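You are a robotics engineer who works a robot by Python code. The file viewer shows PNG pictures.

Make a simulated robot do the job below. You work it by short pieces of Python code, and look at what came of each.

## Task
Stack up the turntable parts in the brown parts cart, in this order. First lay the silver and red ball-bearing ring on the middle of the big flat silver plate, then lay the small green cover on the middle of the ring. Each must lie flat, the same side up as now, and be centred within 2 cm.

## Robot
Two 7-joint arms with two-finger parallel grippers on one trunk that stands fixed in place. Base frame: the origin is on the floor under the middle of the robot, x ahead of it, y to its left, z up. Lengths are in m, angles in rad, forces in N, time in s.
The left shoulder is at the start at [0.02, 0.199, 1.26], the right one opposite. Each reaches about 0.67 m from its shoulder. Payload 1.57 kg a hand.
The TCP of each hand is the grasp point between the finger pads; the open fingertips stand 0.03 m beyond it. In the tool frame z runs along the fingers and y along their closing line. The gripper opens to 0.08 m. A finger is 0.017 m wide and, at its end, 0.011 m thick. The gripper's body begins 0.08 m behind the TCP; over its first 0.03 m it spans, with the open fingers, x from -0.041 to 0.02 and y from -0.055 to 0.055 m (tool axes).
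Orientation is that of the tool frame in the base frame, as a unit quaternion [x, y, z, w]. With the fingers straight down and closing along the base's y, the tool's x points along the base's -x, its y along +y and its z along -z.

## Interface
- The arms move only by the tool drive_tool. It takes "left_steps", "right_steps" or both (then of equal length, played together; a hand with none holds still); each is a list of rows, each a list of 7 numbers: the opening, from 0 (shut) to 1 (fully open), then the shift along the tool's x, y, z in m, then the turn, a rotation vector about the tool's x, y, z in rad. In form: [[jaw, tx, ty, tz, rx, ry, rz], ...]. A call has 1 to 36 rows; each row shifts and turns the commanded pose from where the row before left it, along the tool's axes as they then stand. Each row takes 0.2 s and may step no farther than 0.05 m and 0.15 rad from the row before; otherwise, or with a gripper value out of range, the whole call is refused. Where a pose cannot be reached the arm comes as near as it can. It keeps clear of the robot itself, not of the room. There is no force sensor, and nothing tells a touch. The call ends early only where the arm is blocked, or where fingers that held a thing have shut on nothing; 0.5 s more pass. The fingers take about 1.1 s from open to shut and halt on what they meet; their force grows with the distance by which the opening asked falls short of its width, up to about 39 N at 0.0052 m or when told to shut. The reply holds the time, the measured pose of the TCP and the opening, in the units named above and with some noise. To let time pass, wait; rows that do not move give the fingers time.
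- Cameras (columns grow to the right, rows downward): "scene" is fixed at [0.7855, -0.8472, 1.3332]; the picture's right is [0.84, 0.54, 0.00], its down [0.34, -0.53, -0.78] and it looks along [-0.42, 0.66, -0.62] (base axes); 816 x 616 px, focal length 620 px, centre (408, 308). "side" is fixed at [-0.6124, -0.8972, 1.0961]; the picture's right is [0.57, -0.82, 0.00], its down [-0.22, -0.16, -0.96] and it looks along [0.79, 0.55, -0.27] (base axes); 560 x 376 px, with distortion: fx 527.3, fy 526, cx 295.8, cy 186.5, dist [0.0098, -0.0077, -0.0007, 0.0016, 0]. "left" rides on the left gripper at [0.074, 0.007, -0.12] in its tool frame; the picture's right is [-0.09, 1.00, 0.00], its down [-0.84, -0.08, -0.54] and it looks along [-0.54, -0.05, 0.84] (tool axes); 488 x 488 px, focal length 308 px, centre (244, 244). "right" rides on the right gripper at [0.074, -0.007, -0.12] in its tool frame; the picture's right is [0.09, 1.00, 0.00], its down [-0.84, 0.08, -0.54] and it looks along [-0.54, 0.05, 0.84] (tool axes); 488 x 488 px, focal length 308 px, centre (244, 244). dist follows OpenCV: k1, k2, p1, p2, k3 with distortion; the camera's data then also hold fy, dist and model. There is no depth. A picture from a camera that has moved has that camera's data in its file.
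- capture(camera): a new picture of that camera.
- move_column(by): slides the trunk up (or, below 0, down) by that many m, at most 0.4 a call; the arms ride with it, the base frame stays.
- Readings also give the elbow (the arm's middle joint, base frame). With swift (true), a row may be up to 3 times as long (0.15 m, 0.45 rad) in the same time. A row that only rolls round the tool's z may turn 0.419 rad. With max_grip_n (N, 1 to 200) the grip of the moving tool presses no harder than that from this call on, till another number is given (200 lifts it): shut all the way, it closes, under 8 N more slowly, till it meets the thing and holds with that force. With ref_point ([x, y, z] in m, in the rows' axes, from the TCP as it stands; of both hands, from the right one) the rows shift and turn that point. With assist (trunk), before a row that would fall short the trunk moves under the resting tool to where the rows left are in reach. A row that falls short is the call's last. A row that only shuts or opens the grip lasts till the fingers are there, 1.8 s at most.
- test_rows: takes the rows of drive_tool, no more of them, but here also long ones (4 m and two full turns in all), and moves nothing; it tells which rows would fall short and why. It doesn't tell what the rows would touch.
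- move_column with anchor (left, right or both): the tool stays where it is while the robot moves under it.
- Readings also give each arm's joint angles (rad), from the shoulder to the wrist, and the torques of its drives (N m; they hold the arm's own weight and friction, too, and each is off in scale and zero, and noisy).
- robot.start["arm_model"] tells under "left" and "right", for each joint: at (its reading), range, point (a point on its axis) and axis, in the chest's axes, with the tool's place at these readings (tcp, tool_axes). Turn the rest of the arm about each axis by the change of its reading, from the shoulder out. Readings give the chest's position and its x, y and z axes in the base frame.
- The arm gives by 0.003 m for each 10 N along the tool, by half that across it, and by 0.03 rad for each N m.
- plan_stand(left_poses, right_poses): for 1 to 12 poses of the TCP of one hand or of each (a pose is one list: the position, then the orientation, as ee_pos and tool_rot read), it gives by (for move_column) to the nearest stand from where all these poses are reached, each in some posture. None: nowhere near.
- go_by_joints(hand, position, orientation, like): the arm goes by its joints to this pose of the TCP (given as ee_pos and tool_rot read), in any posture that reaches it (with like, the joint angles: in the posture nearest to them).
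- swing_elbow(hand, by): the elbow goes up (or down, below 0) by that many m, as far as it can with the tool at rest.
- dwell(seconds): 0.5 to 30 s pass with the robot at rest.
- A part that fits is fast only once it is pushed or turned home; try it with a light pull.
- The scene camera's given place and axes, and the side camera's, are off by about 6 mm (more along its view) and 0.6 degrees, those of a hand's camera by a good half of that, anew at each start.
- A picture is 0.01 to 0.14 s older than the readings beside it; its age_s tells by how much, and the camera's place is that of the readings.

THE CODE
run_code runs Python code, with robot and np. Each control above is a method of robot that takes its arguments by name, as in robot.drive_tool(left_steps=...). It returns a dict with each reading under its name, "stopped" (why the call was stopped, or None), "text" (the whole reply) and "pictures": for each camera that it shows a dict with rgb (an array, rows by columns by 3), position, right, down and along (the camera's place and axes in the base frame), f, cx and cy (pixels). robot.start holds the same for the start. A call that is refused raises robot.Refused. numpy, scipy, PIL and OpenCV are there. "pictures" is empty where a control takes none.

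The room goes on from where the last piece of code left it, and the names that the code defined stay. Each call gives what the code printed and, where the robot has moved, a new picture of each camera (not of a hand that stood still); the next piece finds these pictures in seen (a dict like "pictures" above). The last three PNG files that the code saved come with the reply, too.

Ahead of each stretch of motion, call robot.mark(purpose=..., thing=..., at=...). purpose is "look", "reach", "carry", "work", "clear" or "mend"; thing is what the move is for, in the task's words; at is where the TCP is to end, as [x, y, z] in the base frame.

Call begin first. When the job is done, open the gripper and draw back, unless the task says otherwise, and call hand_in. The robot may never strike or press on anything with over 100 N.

Request:
begin()

```text
The code runs in /workdir/runs/start0.
t: 0.0
left_ee_pos: [0.3974, 0.2946, 0.9782]
left_tool_rot: [0.0, 1.0, 0.0, 0.0]
left_width: 0.0799
left_joint angles: [1.077, 0.824, -1.047, 1.321, 1.216, -1.627, 0.401]
left_joint torques: [9.08, 1.72, 3.55, 0.8, -0.14, 0.01, -0.01]
left_elbow: [0.1838, 0.3561, 1.1848]
right_ee_pos: [0.2247, -0.2666, 0.8855]
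right_tool_rot: [-0.001, 1.0, 0.0, 0.0]
right_width: 0.0798
right_joint angles: [-0.096, 0.824, -0.265, 2.119, 0.752, -1.681, 0.565]
right_joint torques: [3.16, 4.3, 2.39, 2.74, -0.02, -0.06, 0.0]
right_elbow: [0.0269, -0.3707, 1.0861]
trunk travel left (down, up): [-0.635, 0.605]
chest position: [0.0001, 0.0, 1.2598]
chest axes: [[1.0, 0.0, 0.0], [0.0, 1.0, 0.0], [0.0, 0.0, 1.0]]
at 0 s; pictures: scene, right, left, side
```

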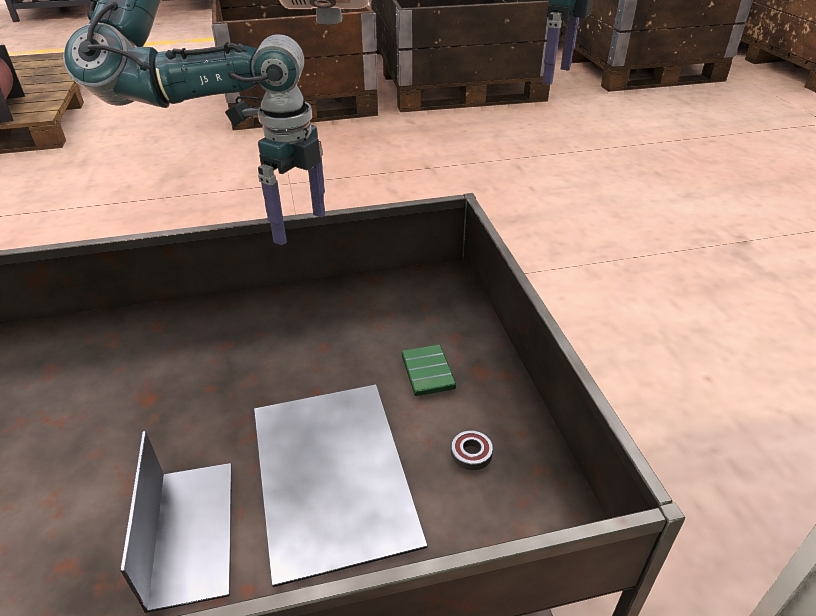

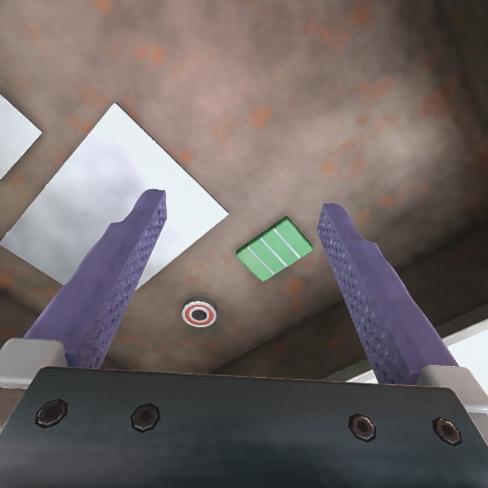

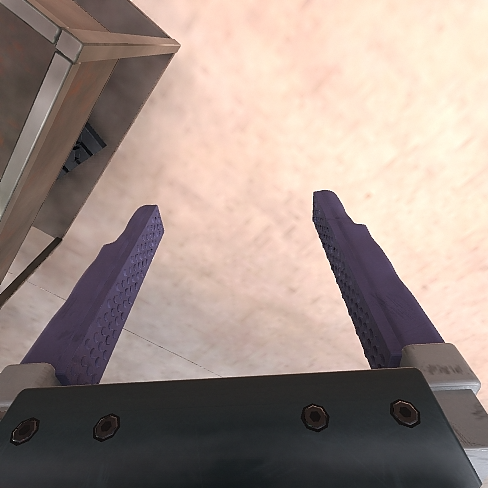

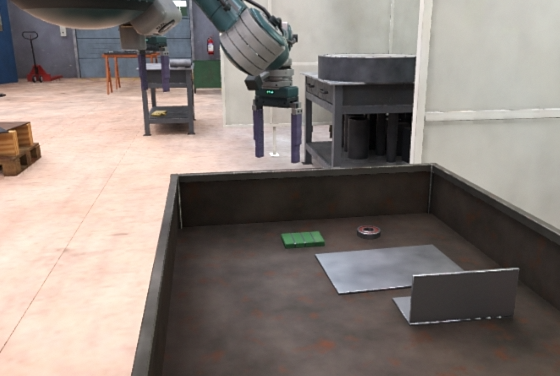

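```python
from PIL import Image
import cv2
S=robot.start
print(S.keys())
for k,v in S['pictures'].items():
    print(k,{a:(b if a!='rgb' else b.shape) for a,b in v.items()})
print(S['arm_model'])
def crop(p,box,s,name):
    im=Image.fromarray(np.asarray(p['rgb']).astype(np.uint8)).crop(box)
    im=im.resize((im.width*s,im.height*s),Image.BICUBIC); im.save(name)
P0=S['pictures']
crop(P0['scene'],(380,330,520,490),6,'a.png')
crop(P0['right'],(170,200,330,345),6,'b.png')
crop(P0['side'],(270,210,400,270),8,'c.png')
```

```text
dict_keys(['stopped', 'text', 't', 'left_ee_pos', 'left_tool_rot', 'left_width', 'left_joint angles', 'left_joint torques', 'left_elbow', 'right_ee_pos', 'right_tool_rot', 'right_width', 'right_joint angles', 'right_joint torques', 'right_elbow', 'trunk travel left (down, up)', 'chest position', 'chest axes', 'pictures', 'arm_model'])
scene {'position': array([ 0.7855, -0.8472,  1.3332]), 'right': array([0.8425, 0.5387, 0.    ]), 'down': array([ 0.3359, -0.5252, -0.7819]), 'along': array([-0.4212,  0.6587, -0.6234]), 'f': 620.4, 'cx': 408.0, 'cy': 308.0, 'age_s': 0.021, 'rgb': (616, 816, 3)}
right {'position': array([ 0.1527, -0.2729,  1.006 ]), 'right': array([-0.0923,  0.9957, -0.001 ]), 'down': array([0.8373, 0.0781, 0.5411]), 'along': array([ 0.5389,  0.0492, -0.841 ]), 'f': 308.0, 'cx': 244.0, 'cy': 244.0, 'age_s': 0.021, 'rgb': (488, 488, 3)}
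left {'position': array([0.3238, 0.3018, 1.0999]), 'right': array([ 9.200e-02,  9.958e-01, -7.000e-04]), 'down': array([ 0.8371, -0.077 ,  0.5416]), 'along': array([ 0.5393, -0.0504, -0.8406]), 'f': 308.0, 'cx': 244.0, 'cy': 244.0, 'age_s': 0.034, 'rgb': (488, 488, 3)}
side {'position': array([-0.6124, -0.8972,  1.0961]), 'right': array([ 0.5743, -0.8187,  0.    ]), 'down': array([-0.2242, -0.1572, -0.9618]), 'along': array([ 0.7874,  0.5523, -0.2738]), 'f': 527.3, 'cx': 295.8, 'cy': 186.5, 'fy': 526.0, 'dist': array([ 0.0098, -0.0077, -0.0007,  0.0016,  0.    ]), 'model': 'radial', 'age_s': 0.023, 'rgb': (376, 560, 3)}
{'left': {'at': [1.07652, 0.82292, -1.0465, 1.32191, 1.2158, -1.62665, 0.40108], 'range': [[-1.15192, 2.96706], [-0.40143, 2.56563], [-2.56563, 2.56563], [0.03491, 2.51327], [-2.86234, 2.86234], [-2.00713, 2.00713], [-3.00197, 3.00197]], 'point': [[0.02, 0.1378, 0.0], [0.02, 0.1989, 0.0], [0.063, 0.2516, -0.0231], [0.1841, 0.3589, -0.0735], [0.2591, 0.3538, -0.0787], [0.3971, 0.2952, -0.0703], [0.3971, 0.2952, -0.1253]], 'axis': [[0.0, -1.0, 0.0], [0.4744, 0.0, 0.8803], [-0.5986, -0.7332, 0.3226], [-0.0875, -0.3404, -0.9362], [-0.9192, 0.3899, -0.0558], [-0.3905, -0.9206, 0.0], [0.0, 0.0001, 1.0]], 'slides': [False, False, False, False, False, False, False], 'tcp': [0.3971, 0.2952, -0.2803], 'tool_axes': [[-1.0, 0.0, 0.0], [0.0, 1.0, -0.0001], [0.0, -0.0001, -1.0]]}, 'right': {'at': [-0.09652, 0.8231, -0.26477, 2.11848, 0.75154, -1.6811, 0.56566], 'range': [[-1.15192, 2.96706], [-0.40143, 2.56563], [-2.56563, 2.56563], [0.03491, 2.51327], [-2.86234, 2.86234], [-2.00713, 2.00713], [-3.00197, 3.00197]], 'point': [[0.02, -0.1378, 0.0], [0.02, -0.1989, 0.0], [0.0153, -0.2516, -0.0486], [0.029, -0.3697, -0.1693], [0.0996, -0.3459, -0.1806], [0.2255, -0.2658, -0.1641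], [0.2255, -0.2658, -0.2191]], 'axis': [[0.0, -1.0, 0.0], [-0.9953, 0.0, 0.0964], [-0.0656, -0.7332, -0.6768], [0.3288, -0.6563, 0.6791], [0.8385, 0.5337, 0.1098], [0.5369, -0.8436, 0.0007], [0.0001, -0.0008, -1.0]], 'slides': [False, False, False, False, False, False, False], 'tcp': [0.2255, -0.2659, -0.3741], 'tool_axes': [[-1.0, -0.0011, -0.0001], [-0.0011, 1.0, -0.0008], [0.0001, -0.0008, -1.0]]}}
at 0 s; pictures: a.png, b.png, c.png
```

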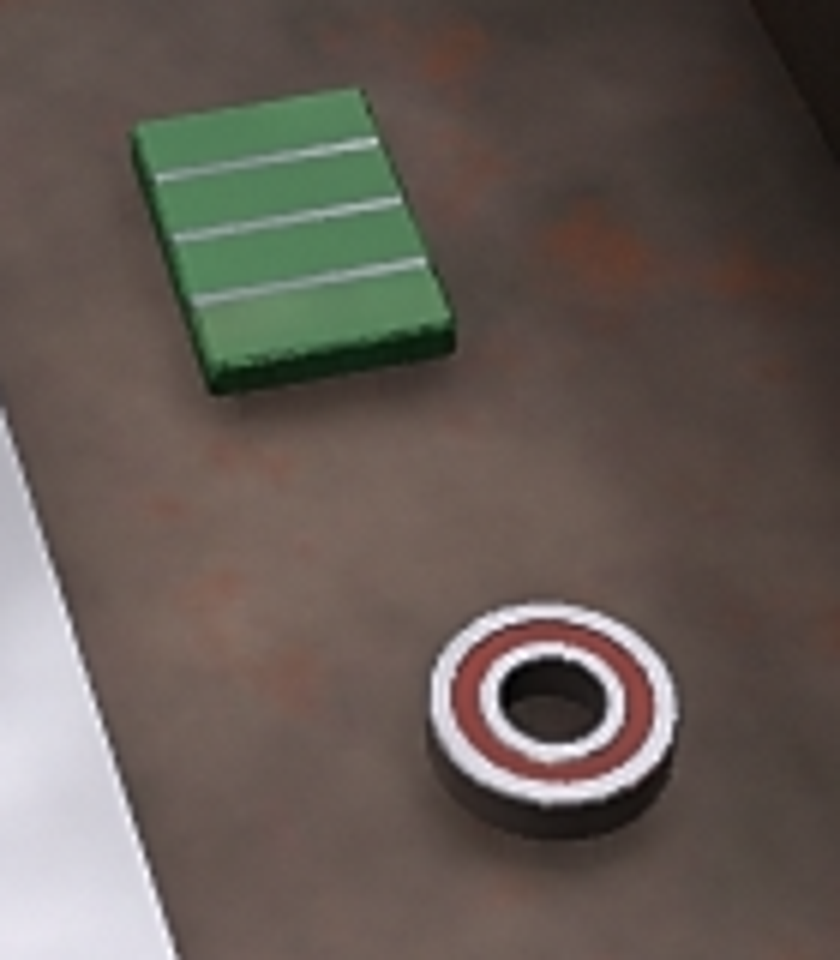

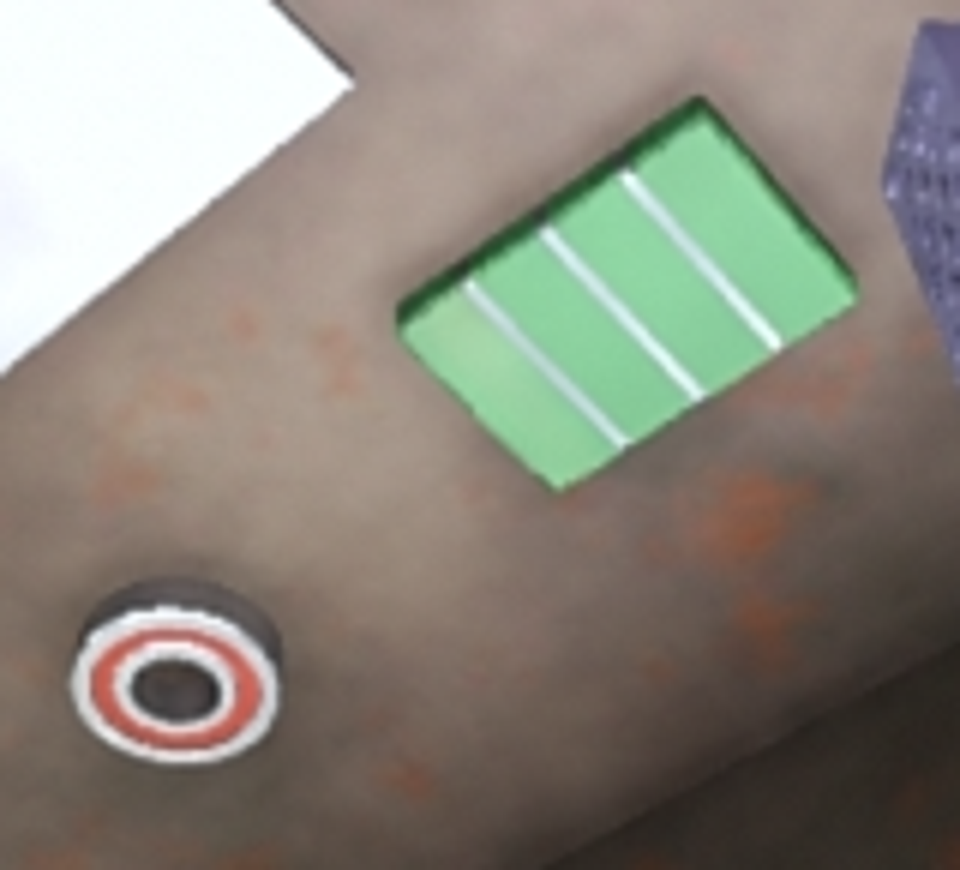

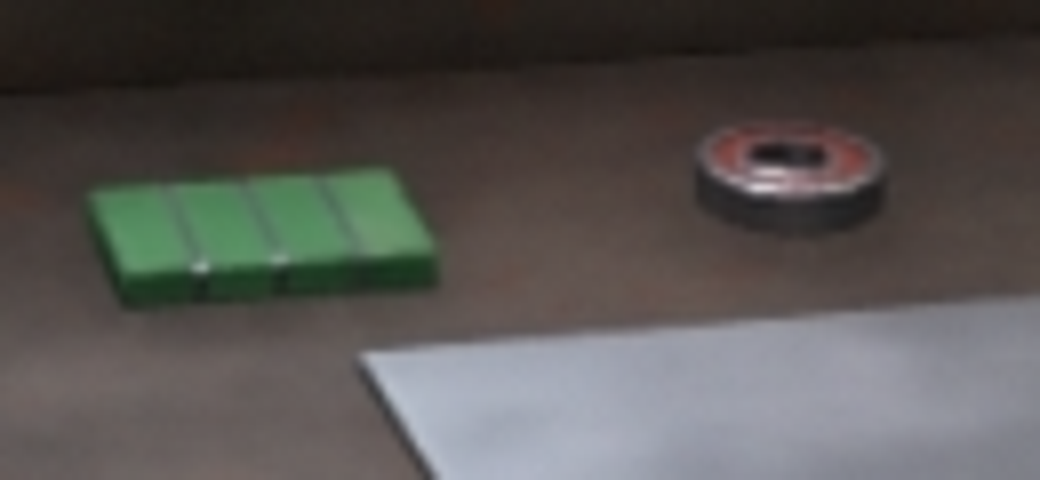

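```python
def ray(p,u,v):
    if 'dist' in p and p['dist'] is not None:
        K=np.array([[p['f'],0,p['cx']],[0,p['fy'],p['cy']],[0,0,1]])
        x,y=cv2.undistortPoints(np.array([[[u,v]]],float),K,np.array(p['dist']))[0,0]
    else: x,y=(u-p['cx'])/p['f'],(v-p['cy'])/p['f']
    d=np.array(p['along'])+x*np.array(p['right'])+y*np.array(p['down'])
    return np.array(p['position']),d/np.linalg.norm(d)
def tri(obs):
    A=np.zeros((3,3));b=np.zeros(3);R=[ray(*o) for o in obs]
    for o,d in R:
        M=np.eye(3)-np.outer(d,d);A+=M;b+=M@o
    X=np.linalg.solve(A,b)
    return X,[round(float(np.linalg.norm(np.cross(X-o,d))),4) for o,d in R]
def onz(p,u,v,z):
    o,d=ray(p,u,v);return o+d*(z-o[2])/d[2]
def proj(p,X):
    q=np.array(X)-p['position'];z=q@p['along']
    return np.array([p['cx']+p['f']*(q@p['right'])/z,p['cy']+p.get('fy',p['f'])*(q@p['down'])/z])
np.set_printoptions(precision=4,suppress=True)
sc,rc,sd=P0['scene'],P0['right'],P0['side']
A=lambda x,y:(sc,380+x/6,330+y/6)
B=lambda x,y:(rc,170+x/6,200+y/6)
C=lambda x,y:(sd,270+x/8,210+y/8)
pts={'ring':[A(553,701),B(176,686),C(789,156)],
'c1':[A(134,129),B(701,110),C(122,275)],
'c2':[A(360,88),B(858,297),C(88,190)],
'c3':[A(453,320),B(560,492),C(390,167)],
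'c4':[A(212,368),B(400,328),C(438,252)],
'p1':[(sc,376,385.5),(rc,229,214),(sd,315,254)],
'p2':[(sc,255,408.5),(rc,115,102),(sd,339,293.5)],
'p3':[(sc,427,545.5),(sd,432,244.5)],
'p4':[(sc,273,583.5),(rc,0,243)],
}
for k,o in pts.items():
    print(k,*tri(o), tri(o[:2])[0], tri(o[1:])[0] if len(o)>2 else '')
crop(sc,(230,370,450,600),4,'a.png');crop(rc,(0,80,240,320),4,'b.png');crop(sd,(300,230,540,340),5,'c.png')
```

```text
ring [ 0.5533 -0.3128  0.6157] [0.0016, 0.0034, 0.0036] [ 0.5539 -0.3142  0.6195] [ 0.5551 -0.3131  0.614 ]
c1 [ 0.3541 -0.1903  0.6099] [0.0009, 0.0029, 0.0026] [ 0.3551 -0.1924  0.6131] [ 0.3557 -0.1897  0.6081]
c2 [ 0.4015 -0.1424  0.6126] [0.001, 0.0033, 0.0029] [ 0.4023 -0.145   0.6162] [ 0.4049 -0.1405  0.6095]
c3 [ 0.4707 -0.2113  0.6145] [0.0011, 0.003, 0.0027] [ 0.4711 -0.2127  0.6178] [ 0.4751 -0.2096  0.6111]
c4 [ 0.4237 -0.2587  0.6111] [0.0011, 0.0024, 0.0023] [ 0.4242 -0.2598  0.614 ] [ 0.4266 -0.258   0.6084]
p1 [ 0.3581 -0.2746  0.6034] [0.0006, 0.0027, 0.0026] [ 0.3592 -0.2764  0.6057] [ 0.359  -0.2741  0.6028]
p2 [ 0.2234 -0.4191  0.6011] [0.0025, 0.0036, 0.0025] [ 0.225  -0.4201  0.6039] [ 0.2219 -0.4205  0.6016]
p3 [ 0.5745 -0.4735  0.602 ] [0.0018, 0.0018] [ 0.5745 -0.4735  0.602 ] 
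p4 [ 0.4427 -0.6194  0.6084] [0.0036, 0.0036] [ 0.4427 -0.6194  0.6084]
at 0 s; pictures: a.png, b.png, c.png
```

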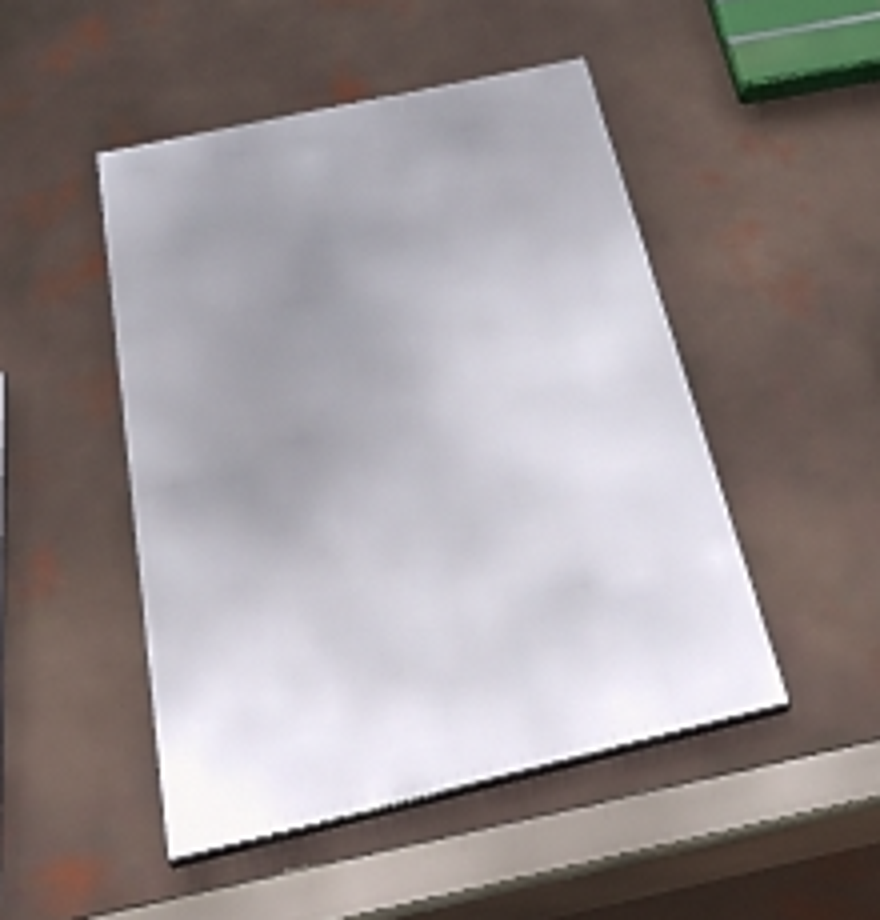

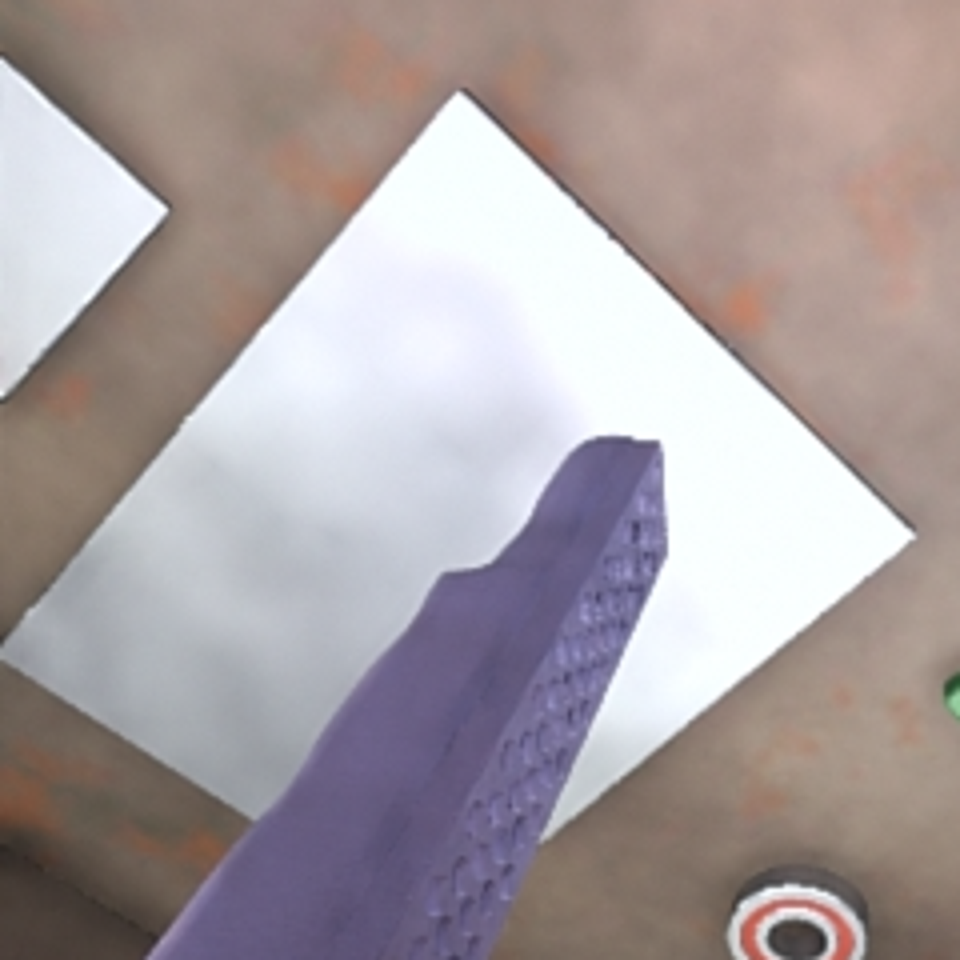

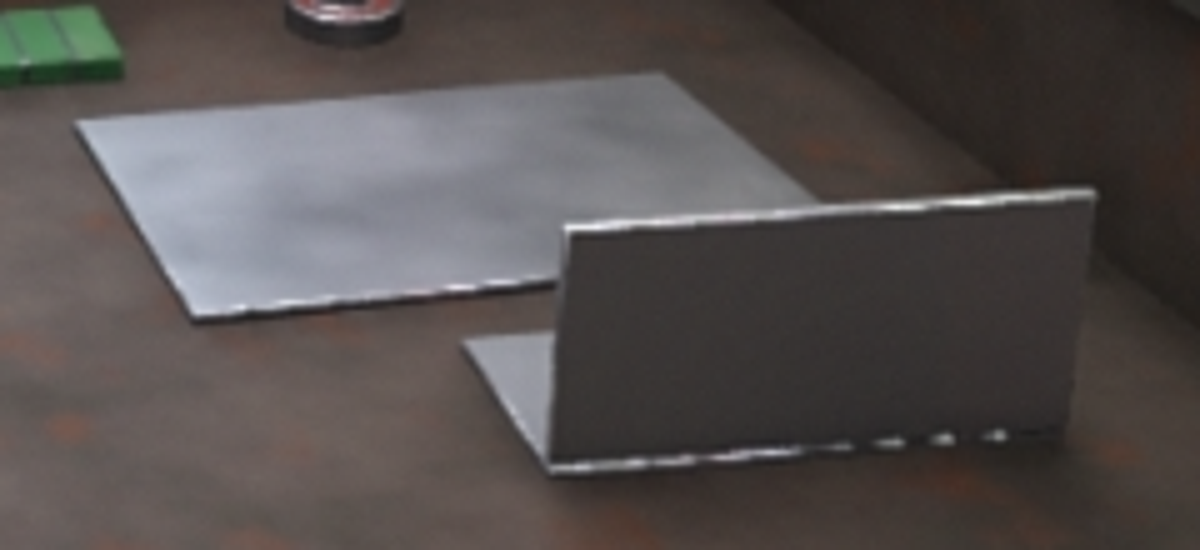

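```python
from scipy.spatial.transform import Rotation as Rot
print('rim far corner',tri([(sc,470,195),(sd,173,175)]))
print('rim near corner',tri([(sc,678,510),(sd,435,164)]))
print('floor far corner',tri([(sc,465,259),(sd,181,229)]))
for uv in [(0,254),(200,224),(470,195),(684,515),(300,596)]: print(uv,onz(sc,*uv,0.745))
print('side wall',onz(sd,135,376,0.745),onz(sd,160,376,0.745))
print('bracket top',tri([(sc,145,432),(sd,413,276)]),tri([(sc,123,570),(sd,518,268)]))
def Rtool(yaw,tilt):
    # fingers down, leaning outward along the heading yaw by tilt
    R0=np.array([[-1,0,0],[0,1,0],[0,0,-1.]])
    return (Rot.from_euler('z',yaw)*Rot.from_euler('y',-tilt)).as_matrix()@R0
def pose(p,R): return list(map(float,p))+list(map(float,Rot.from_matrix(R).as_quat()))
d=np.radians
print(Rtool(0,d(30)))
for name,c,yaws in [('ring',(0.554,-0.313,0.606),(-12,-25)),('plate',(0.40,-0.447,0.61),(-12,-33,-45)),('cover',(0.413,-0.2,0.606),(-45,))]:
  for yaw in yaws:
    for t in (0,10,15,20,25,30,35,40):
        R=Rtool(d(yaw),d(t));p=np.array(c)-0.027*R[:,2]
        r=robot.plan_stand(right_poses=[pose(p,R)])
        print(name,yaw,t,r['text'][:150])
```

```text
rim far corner (array([0.3002, 0.1378, 0.7463]), [0.0006, 0.0006])
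rim near corner (array([ 0.8226, -0.3729,  0.7473]), [0.0059, 0.0059])
floor far corner (array([0.3039, 0.1268, 0.5988]), [0.0038, 0.0038])
(0, 254) [-0.2784 -0.4763  0.745 ]
(200, 224) [-0.0659 -0.223   0.745 ]
(470, 195) [0.2986 0.1411 0.745 ]
(684, 515) [ 0.8292 -0.3662  0.745 ]
(300, 596) [ 0.5399 -0.6557  0.745 ]
side wall [-0.3117 -0.4752  0.745 ] [-0.2963 -0.4972  0.745 ]
bracket top (array([ 0.1995, -0.5789,  0.691 ]), [0.0003, 0.0003]) (array([ 0.3378, -0.7205,  0.6923]), [0.0006, 0.0006])
[[-0.866  0.     0.5  ]
 [ 0.     1.     0.   ]
 [-0.5    0.    -0.866]]
ring -12 0 by: None
ring -12 10 by: None
ring -12 15 by: None
ring -12 20 by: None
ring -12 25 by: None
ring -12 30 by: -0.4
ring -12 35 by: -0.4
ring -12 40 by: -0.5
ring -25 0 by: None
ring -25 10 by: None
ring -25 15 by: None
ring -25 20 by: None
ring -25 25 by: None
ring -25 30 by: -0.4
ring -25 35 by: -0.4
ring -25 40 by: -0.5
plate -12 0 by: None
plate -12 10 by: -0.4
plate -12 15 by: -0.4
plate -12 20 by: -0.4
plate -12 25 by: -0.4
plate -12 30 by: -0.4
plate -12 35 by: -0.3
plate -12 40 by: -0.3
plate -33 0 by: None
plate -33 10 by: -0.4
plate -33 15 by: -0.4
plate -33 20 by: -0.4
plate -33 25 by: -0.4
plate -33 30 by: -0.3
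plate -33 35 by: -0.3
plate -33 40 by: -0.3
plate -45 0 by: None
plate -45 10 by: -0.4
plate -45 15 by: -0.4
plate -45 20 by: -0.4
plate -45 25 by: -0.4
plate -45 30 by: -0.3
plate -45 35 by: -0.3
plate -45 40 by: -0.3
cover -45 0 by: -0.4
cover -45 10 by: -0.4
cover -45 15 by: -0.3
cover -45 20 by: -0.3
cover -45 25 by: -0.3
cover -45 30 by: -0.3
cover -45 35 by: -0.3
cover -45 40 by: -0.3
at 0 s; pictures: scene, side
```

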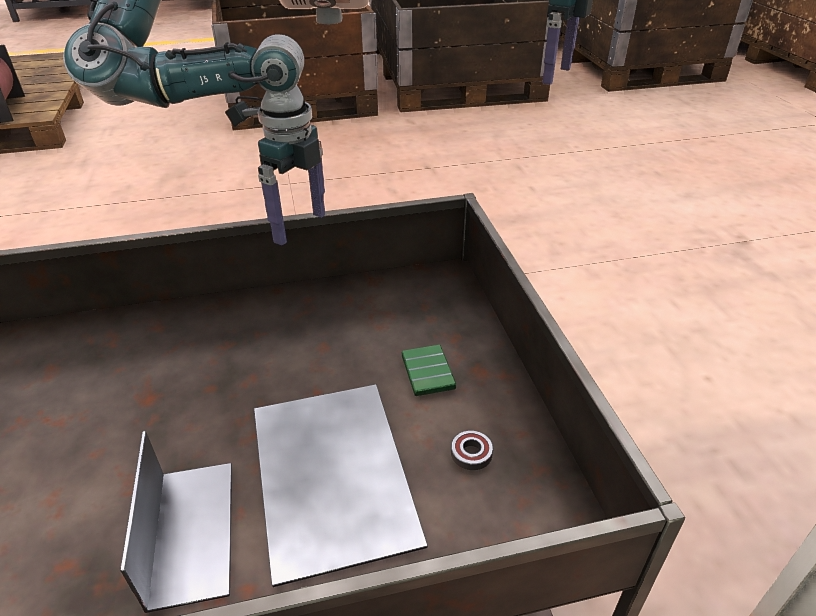

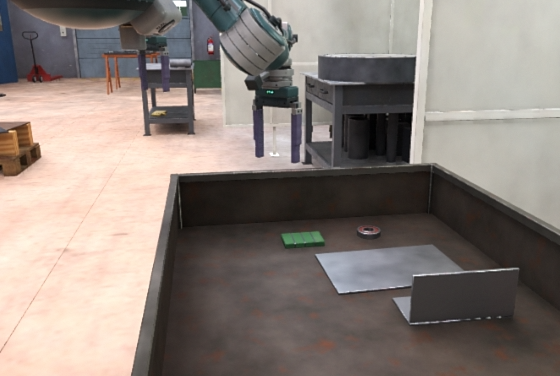

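```python
crop(sc,(230,0,430,60),6,'a.png');crop(sd,(0,0,220,110),6,'b.png')
print(tri([(sc,328,15),(sd,133,38)]))
for z in (1.0,1.05,1.1,1.15,1.2,1.26):
    print(z,proj(sd,[0,0,z]),proj(sc,[0,0,z]),proj(sd,[0.1,0,z]),proj(sc,[0.1,0,z]),proj(sd,[0,-0.138,z]),proj(sc,[0,-0.138,z]))
print(proj(sd,S['left_ee_pos']),proj(sd,P0['left']['position']),proj(sd,S['right_elbow']),proj(sc,S['right_elbow']))
```

```text
(array([ 0.0948, -0.0078,  1.0861]), [0.0075, 0.0075])
1.0 [94.7426 89.1043] [291.799   54.3966] [137.3312  85.2956] [336.7248  64.0291] [142.4356  93.4021] [235.4377  76.1844]
1.05 [91.9633 62.2161] [288.3995  24.2128] [135.302  60.339] [334.5538  32.8963] [140.1388  64.3364] [229.9185  43.882 ]
1.1 [89.1061 34.5741] [284.7951  -7.7903] [133.2201  34.735 ] [332.2464  -0.1926] [137.7722  34.3869] [224.0345   9.4451]
1.15 [86.1676  6.1462] [280.9667 -41.7823] [131.0835   8.458 ] [329.7893 -35.4281] [135.3325   3.5127] [217.7484 -27.3452]
1.2 [ 83.1444 -23.1016] [276.8928 -77.9546] [128.89   -18.5189] [327.1675 -73.0259] [132.8163 -28.3297] [211.0176 -66.7387]
1.26 [ 79.3994 -59.3322] [ 271.6453 -124.5464] [126.1794 -51.855 ] [ 323.7796 -121.6101] [129.6907 -67.8841] [ 202.2841 -117.8534]
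[155.3177  80.1577] [128.3855  35.2699] [253.5215  43.613 ] [106.6932  62.2903]
at 0 s; pictures: a.png, b.png
```

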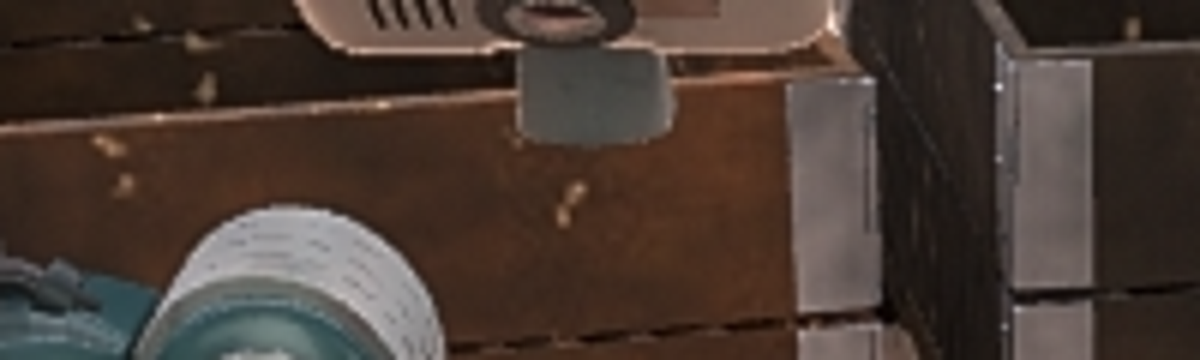

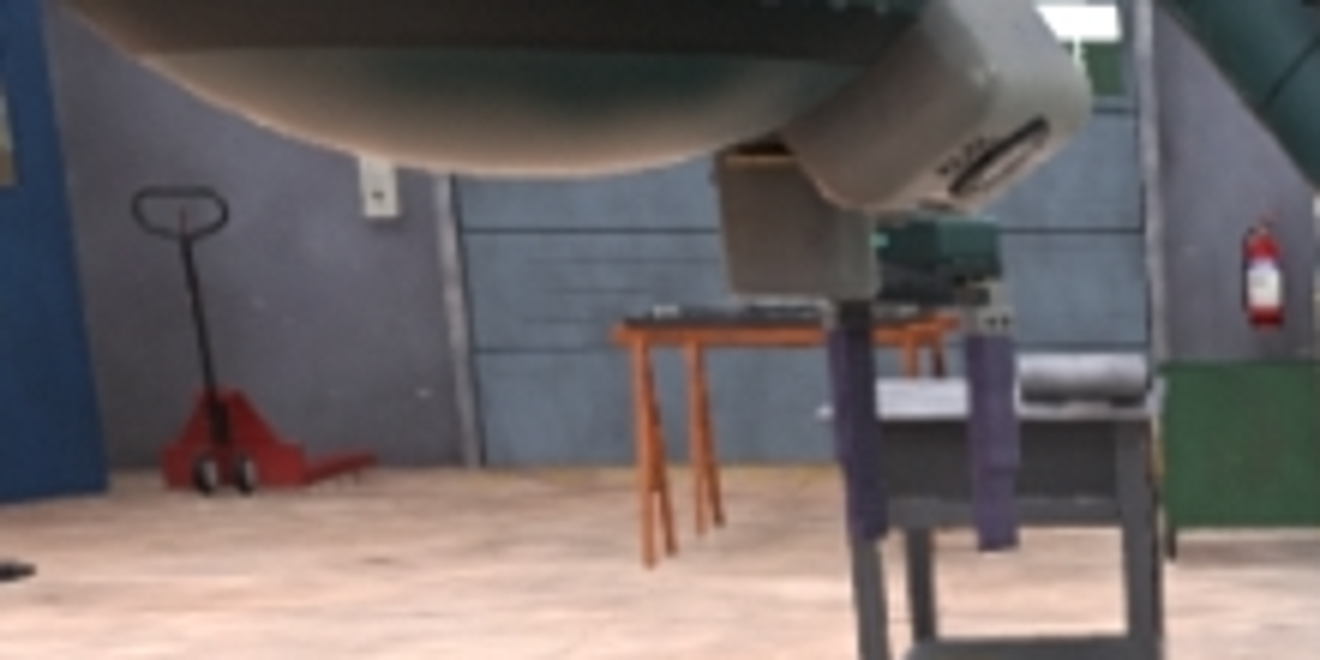

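```python
from scipy.optimize import least_squares
from scipy.spatial.transform import Slerp
M=S['arm_model']['right']
def fk(q):
    T=np.eye(4);pts=[]
    for i in range(7):
        a=np.array(M['axis'][i]);a/=np.linalg.norm(a);p=np.array(M['point'][i])
        pts.append(T[:3,:3]@p+T[:3,3])
        R=Rot.from_rotvec(a*(q[i]-M['at'][i])).as_matrix()
        E=np.eye(4);E[:3,:3]=R;E[:3,3]=p-R@p;T=T@E
    return T[:3,:3]@np.array(M['tcp'])+T[:3,3],T[:3,:3]@np.array(M['tool_axes']).T,np.array(pts)
lo,hi=np.array(M['range']).T
def ik(p,R,h,q0):
    def f(q):
        a,b,_=fk(q);return np.r_[a+[0,0,h]-p,0.2*Rot.from_matrix(b@R.T).as_rotvec(),0.001*(q-q0)]
    s=least_squares(f,np.clip(q0,lo+1e-3,hi-1e-3),bounds=(lo,hi));return s.x,np.linalg.norm(s.fun[:6])
def tcp_for(c,R): # TCP that puts the fingertips' lowest edge at c
    return np.array(c)-0.03*R[:,2]-0.0075*R[:,0]
q=np.array(S['right_joint angles'])
for name,c,yaw,t in [('ring',(0.554,-0.313,0.602),-15,38),('plate',(0.40,-0.447,0.607),-35,38),('cover',(0.413,-0.2,0.602),-45,12),('cover on',(0.40,-0.447,0.622),-45,12)]:
    R=Rtool(d(yaw),d(t));q,e=ik(tcp_for(c,R),R,0.99,q);print(name,q,round(e,4),fk(q)[2][3]+[0,0,0.99])
cmd={'p':np.array(S['right_ee_pos']),'R':Rot.from_quat(S['right_tool_rot']).as_matrix(),'j':1.0}
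def bez(P,n=300):
    P=[np.array(p,float) for p in P];t=np.linspace(0,1,n)[:,None]
    Q=[p[None]*np.ones_like(t) for p in P]
    while len(Q)>1: Q=[(1-t)*a+t*b for a,b in zip(Q[:-1],Q[1:])]
    return Q[0]
def plan(ctrl,R1,n,jaw=None,rot=(0,1),jw=(0,1)):
    C=bez([cmd['p']]+list(ctrl));s=np.r_[0,np.cumsum(np.linalg.norm(np.diff(C,axis=0),axis=1))];s=s/max(s[-1],1e-9)
    sl=Slerp([0,1],Rot.from_matrix([cmd['R'],R1]));rows=[];p,R=cmd['p'],cmd['R'];poses=[]
    j1=cmd['j'] if jaw is None else jaw
    for i in range(1,n+1):
        u=i/n;u=u*u*(3-2*u)
        pn=np.array([np.interp(u,s,C[:,k]) for k in range(3)])
        Rn=sl(np.clip((u-rot[0])/(rot[1]-rot[0]),0,1)).as_matrix()
        j=cmd['j']+(j1-cmd['j'])*np.clip((u-jw[0])/(jw[1]-jw[0]),0,1)
        rows.append([float(j)]+list(map(float,R.T@(pn-p)))+list(map(float,Rot.from_matrix(R.T@Rn).as_rotvec())));p,R=pn,Rn;poses.append((p,R))
    a=np.array(rows);print('max step',np.linalg.norm(a[:,1:4],axis=1).max().round(4),np.linalg.norm(a[:,4:],axis=1).max().round(3))
    return rows,poses
def go(pl,**kw):
    rows,poses=pl;r=robot.drive_tool(right_steps=rows,**kw)
    cmd['p'],cmd['R']=poses[-1];cmd['j']=rows[-1][0]
    print(r['text']);print('stopped',r['stopped'],'pos err',np.array(r['right_ee_pos'])-cmd['p'],'rot err',Rot.from_matrix(Rot.from_quat(r['right_tool_rot']).as_matrix()@cmd['R'].T).as_rotvec())
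    return r
Rg=Rtool(d(-15),d(38));pg=tcp_for((0.554,-0.313,0.602),Rg);pre=pg-0.06*Rg[:,2]
pl=plan([pre+[0,0,0.27]],Rg,10);print(pre)
print(robot.test_rows(right_steps=pl[0])['text'])
caps=[robot.capture(camera='right') for i in range(3)]
print(caps[0]['text']);print([ (c['pictures']['right']['position'],c['pictures']['right']['along']) for c in caps])
```

```text
ring [ 0.803   0.3486 -0.4801  0.7267  0.3292 -0.8074  0.4105] 0.0 [ 0.2009 -0.2693  0.8477]
plate [ 0.0864  0.6705 -0.0024  1.5537  0.2687 -1.1041  0.6848] 0.0 [ 0.0623 -0.3475  0.8055]
cover [ 0.5659  0.1153 -0.2846  1.3309  0.0733 -1.7386  1.001 ] 0.0 [ 0.1691 -0.2192  0.8022]
cover on [ 0.674   0.5962  0.0004  0.9544  0.3676 -1.5178  0.4476] 0.0 [ 0.164  -0.3333  0.8517]
max step 0.0429 0.105
[ 0.5062 -0.3002  0.6775]
every row is in reach
taken
[(array([ 0.1527, -0.2729,  1.006 ]), array([ 0.5389,  0.0492, -0.841 ])), (array([ 0.1527, -0.2729,  1.006 ]), array([ 0.5389,  0.0492, -0.841 ])), (array([ 0.1527, -0.2729,  1.006 ]), array([ 0.5389,  0.0492, -0.841 ]))]
at 0 s; pictures: scene, side
```

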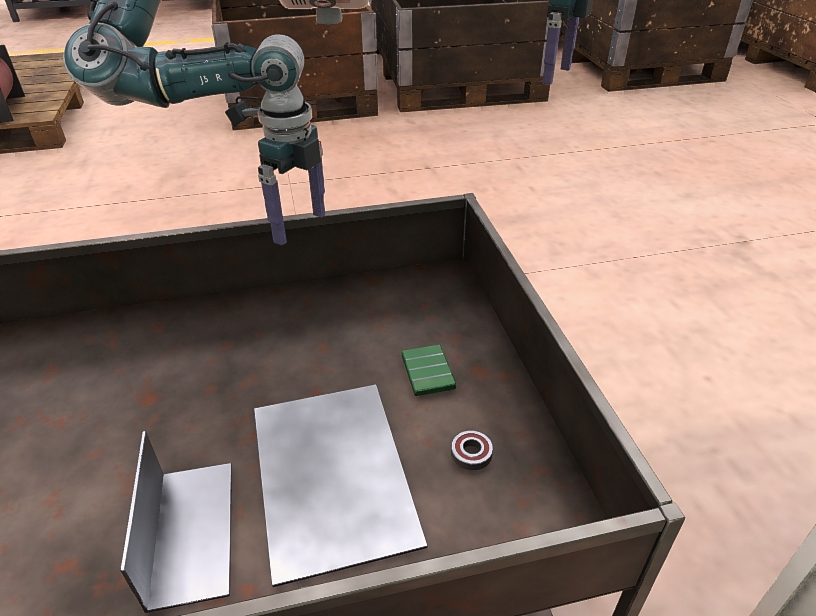

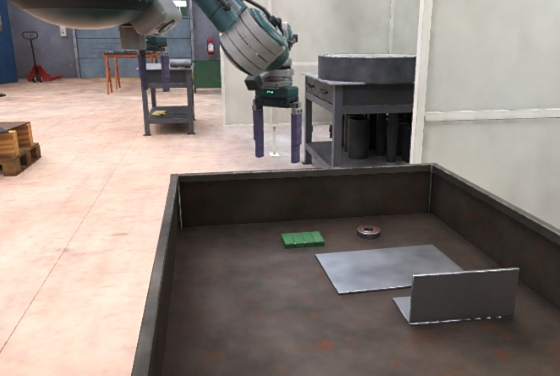

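```python
robot.mark(purpose='reach',thing='silver and red ball-bearing ring',at=[float(x) for x in pre])
r1=go(pl)
```

```text
t: 2.4
left_ee_pos: [0.3974, 0.2947, 0.9782]
left_tool_rot: [0.0, 1.0, 0.0, 0.0]
left_width: 0.0799
left_joint angles: [1.077, 0.824, -1.047, 1.323, 1.215, -1.627, 0.401]
left_joint torques: [9.43, 1.46, 3.61, 0.54, -0.12, -0.01, -0.04]
left_elbow: [0.1838, 0.3561, 1.1848]
right_ee_pos: [0.5082, -0.299, 0.9473]
right_tool_rot: [0.124, 0.937, -0.043, 0.323]
right_width: 0.0798
right_joint angles: [0.604, 0.473, -0.391, 1.309, 0.3, -1.162, 0.513]
right_joint torques: [7.72, 2.84, 2.09, 3.86, -0.35, 0.53, 0.04]
right_elbow: [0.1624, -0.2995, 1.0927]
right joints allow a turn about the tool's z of: [3.491, -4.712]
trunk travel left (down, up): [-0.635, 0.605]
chest position: [0.0001, 0.0, 1.2598]
chest axes: [[1.0, 0.0, 0.0], [0.0, 1.0, 0.0], [0.0, 0.0, 1.0]]
stopped None pos err [ 0.002   0.0012 -0.0002] rot err [-0.0007 -0.0006 -0.0015]
at 2 s; pictures: scene, right, side
```

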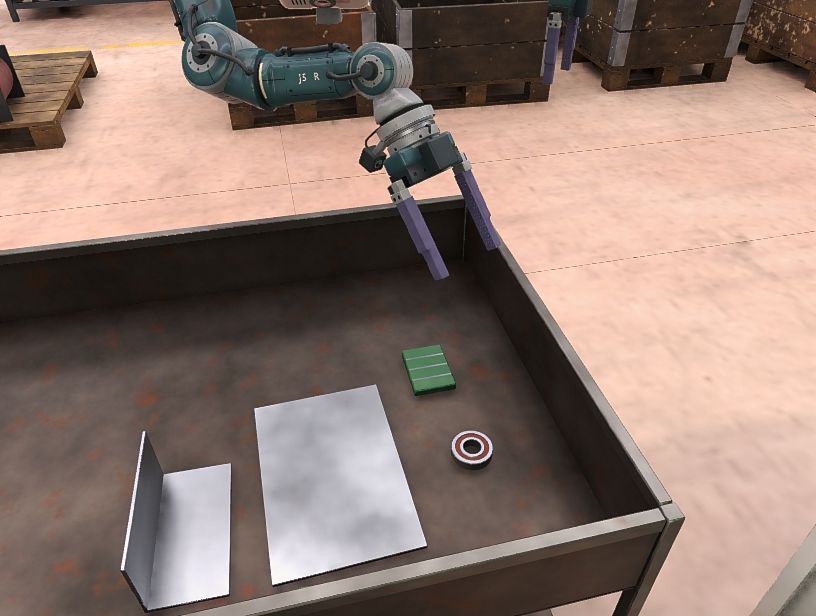

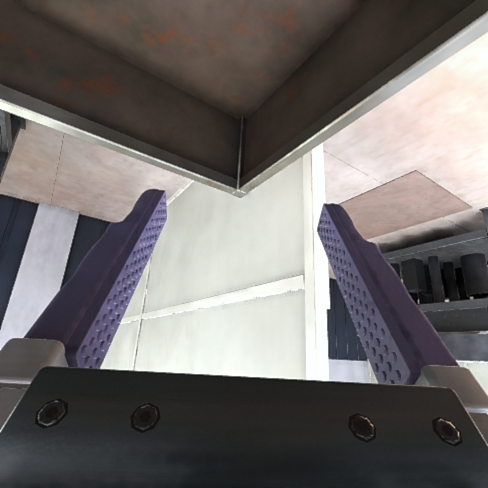

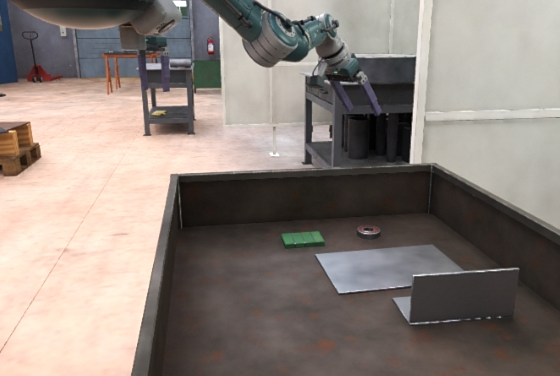

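```python
P1=dict(seen)
r2=robot.move_column(by=-0.27);print(r2['text'],r2['stopped'])
cmd['p']=cmd['p']+[0,0,-0.27]
```

```text
t: 6.4
left_ee_pos: [0.3971, 0.2955, 0.7099]
left_tool_rot: [0.0, 1.0, 0.0, 0.0]
left_width: 0.0799
left_joint angles: [1.073, 0.822, -1.044, 1.323, 1.213, -1.627, 0.401]
left_joint torques: [9.12, 1.47, 3.49, 0.35, -0.16, 0.08, -0.04]
left_elbow: [0.1849, 0.3564, 0.9179]
right_ee_pos: [0.5072, -0.2987, 0.6771]
right_tool_rot: [0.123, 0.937, -0.042, 0.324]
right_width: 0.0798
right_joint angles: [0.602, 0.473, -0.391, 1.306, 0.297, -1.155, 0.513]
right_joint torques: [7.64, 2.32, 2.01, 3.38, -0.28, 0.53, 0.01]
right_elbow: [0.166, -0.3014, 0.8252]
trunk travel left (down, up): [-0.365, 0.875]
chest position: [0.0004, -0.0009, 0.9901]
chest axes: [[1.0, 0.0, 0.0], [0.0, 1.0, 0.0], [0.0, 0.0, 1.0]] None
at 6 s; pictures: scene, right, left, side
```

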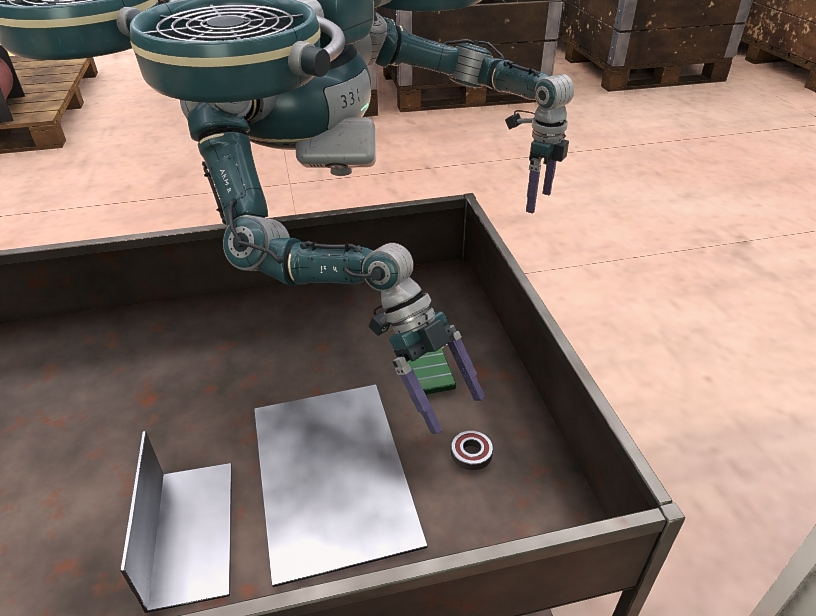

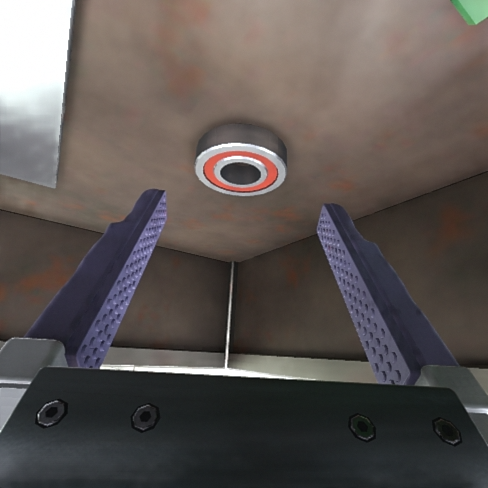

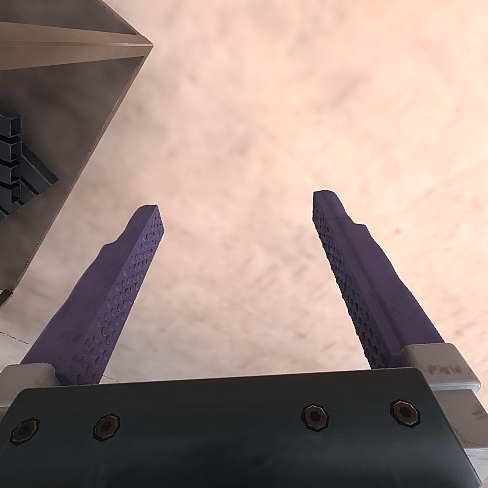

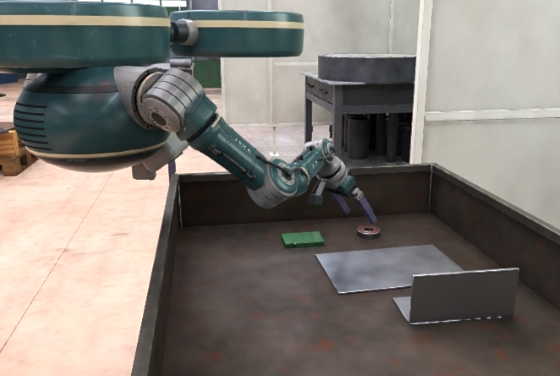

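```python
P2=dict(seen)
print({k:v for k,v in P2['right'].items() if k!='rgb'})
crop(P2['right'],(130,105,360,255),5,'a.png');crop(P2['scene'],(400,370,510,480),8,'b.png');crop(P1['scene'],(410,200,520,300),8,'c.png')
def tips(r):
    R=Rot.from_quat(r['right_tool_rot']).as_matrix();p=np.array(r['right_ee_pos'])
    return {(sx,sy):p+R@[sx*0.0085,sy*0.04,0.03] for sx in (1,-1) for sy in (1,-1)}
for k,X in tips(r2).items(): print(k,X,(proj(P2['right'],X)-[130,105])*5,(proj(P2['scene'],X)-[400,370])*8)
for k,X in tips(r1).items(): print(k,X,(proj(P1['right'],X)-[130,105])*5,(proj(P1['scene'],X)-[410,200])*8)
```

```text
{'position': array([ 0.3787, -0.2735,  0.726 ]), 'right': array([ 0.1867,  0.9808, -0.0565]), 'down': array([ 0.3324, -0.009 ,  0.9431]), 'along': array([ 0.9245, -0.1948, -0.3277]), 'f': 308.0, 'cx': 244.0, 'cy': 244.0, 'age_s': 0.04}
(1, 1) [ 0.529  -0.2631  0.6483] [974.7298 472.7481] [595.6876 273.3325]
(1, -1) [ 0.5083 -0.3404  0.6482] [210.2974 406.5435] [287.5022 501.0764]
(-1, 1) [ 0.5419 -0.2665  0.6588] [938.971  612.3635] [653.4982 274.1822]
(-1, -1) [ 0.5213 -0.3438  0.6587] [215.5435 553.1006] [343.0461 505.7299]
(1, 1) [ 0.53   -0.2635  0.9184] [960.2092 483.2403] [639.8289 413.8675]
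(1, -1) [ 0.5092 -0.3407  0.9185] [202.8883 418.2488] [264.4844 622.0597]
(-1, 1) [ 0.5429 -0.2669  0.9289] [925.4216 621.018 ] [713.3079 391.5232]
(-1, -1) [ 0.5221 -0.3442  0.9289] [208.2569 563.0495] [334.7088 602.638 ]
at 6 s; pictures: a.png, b.png, c.png
```

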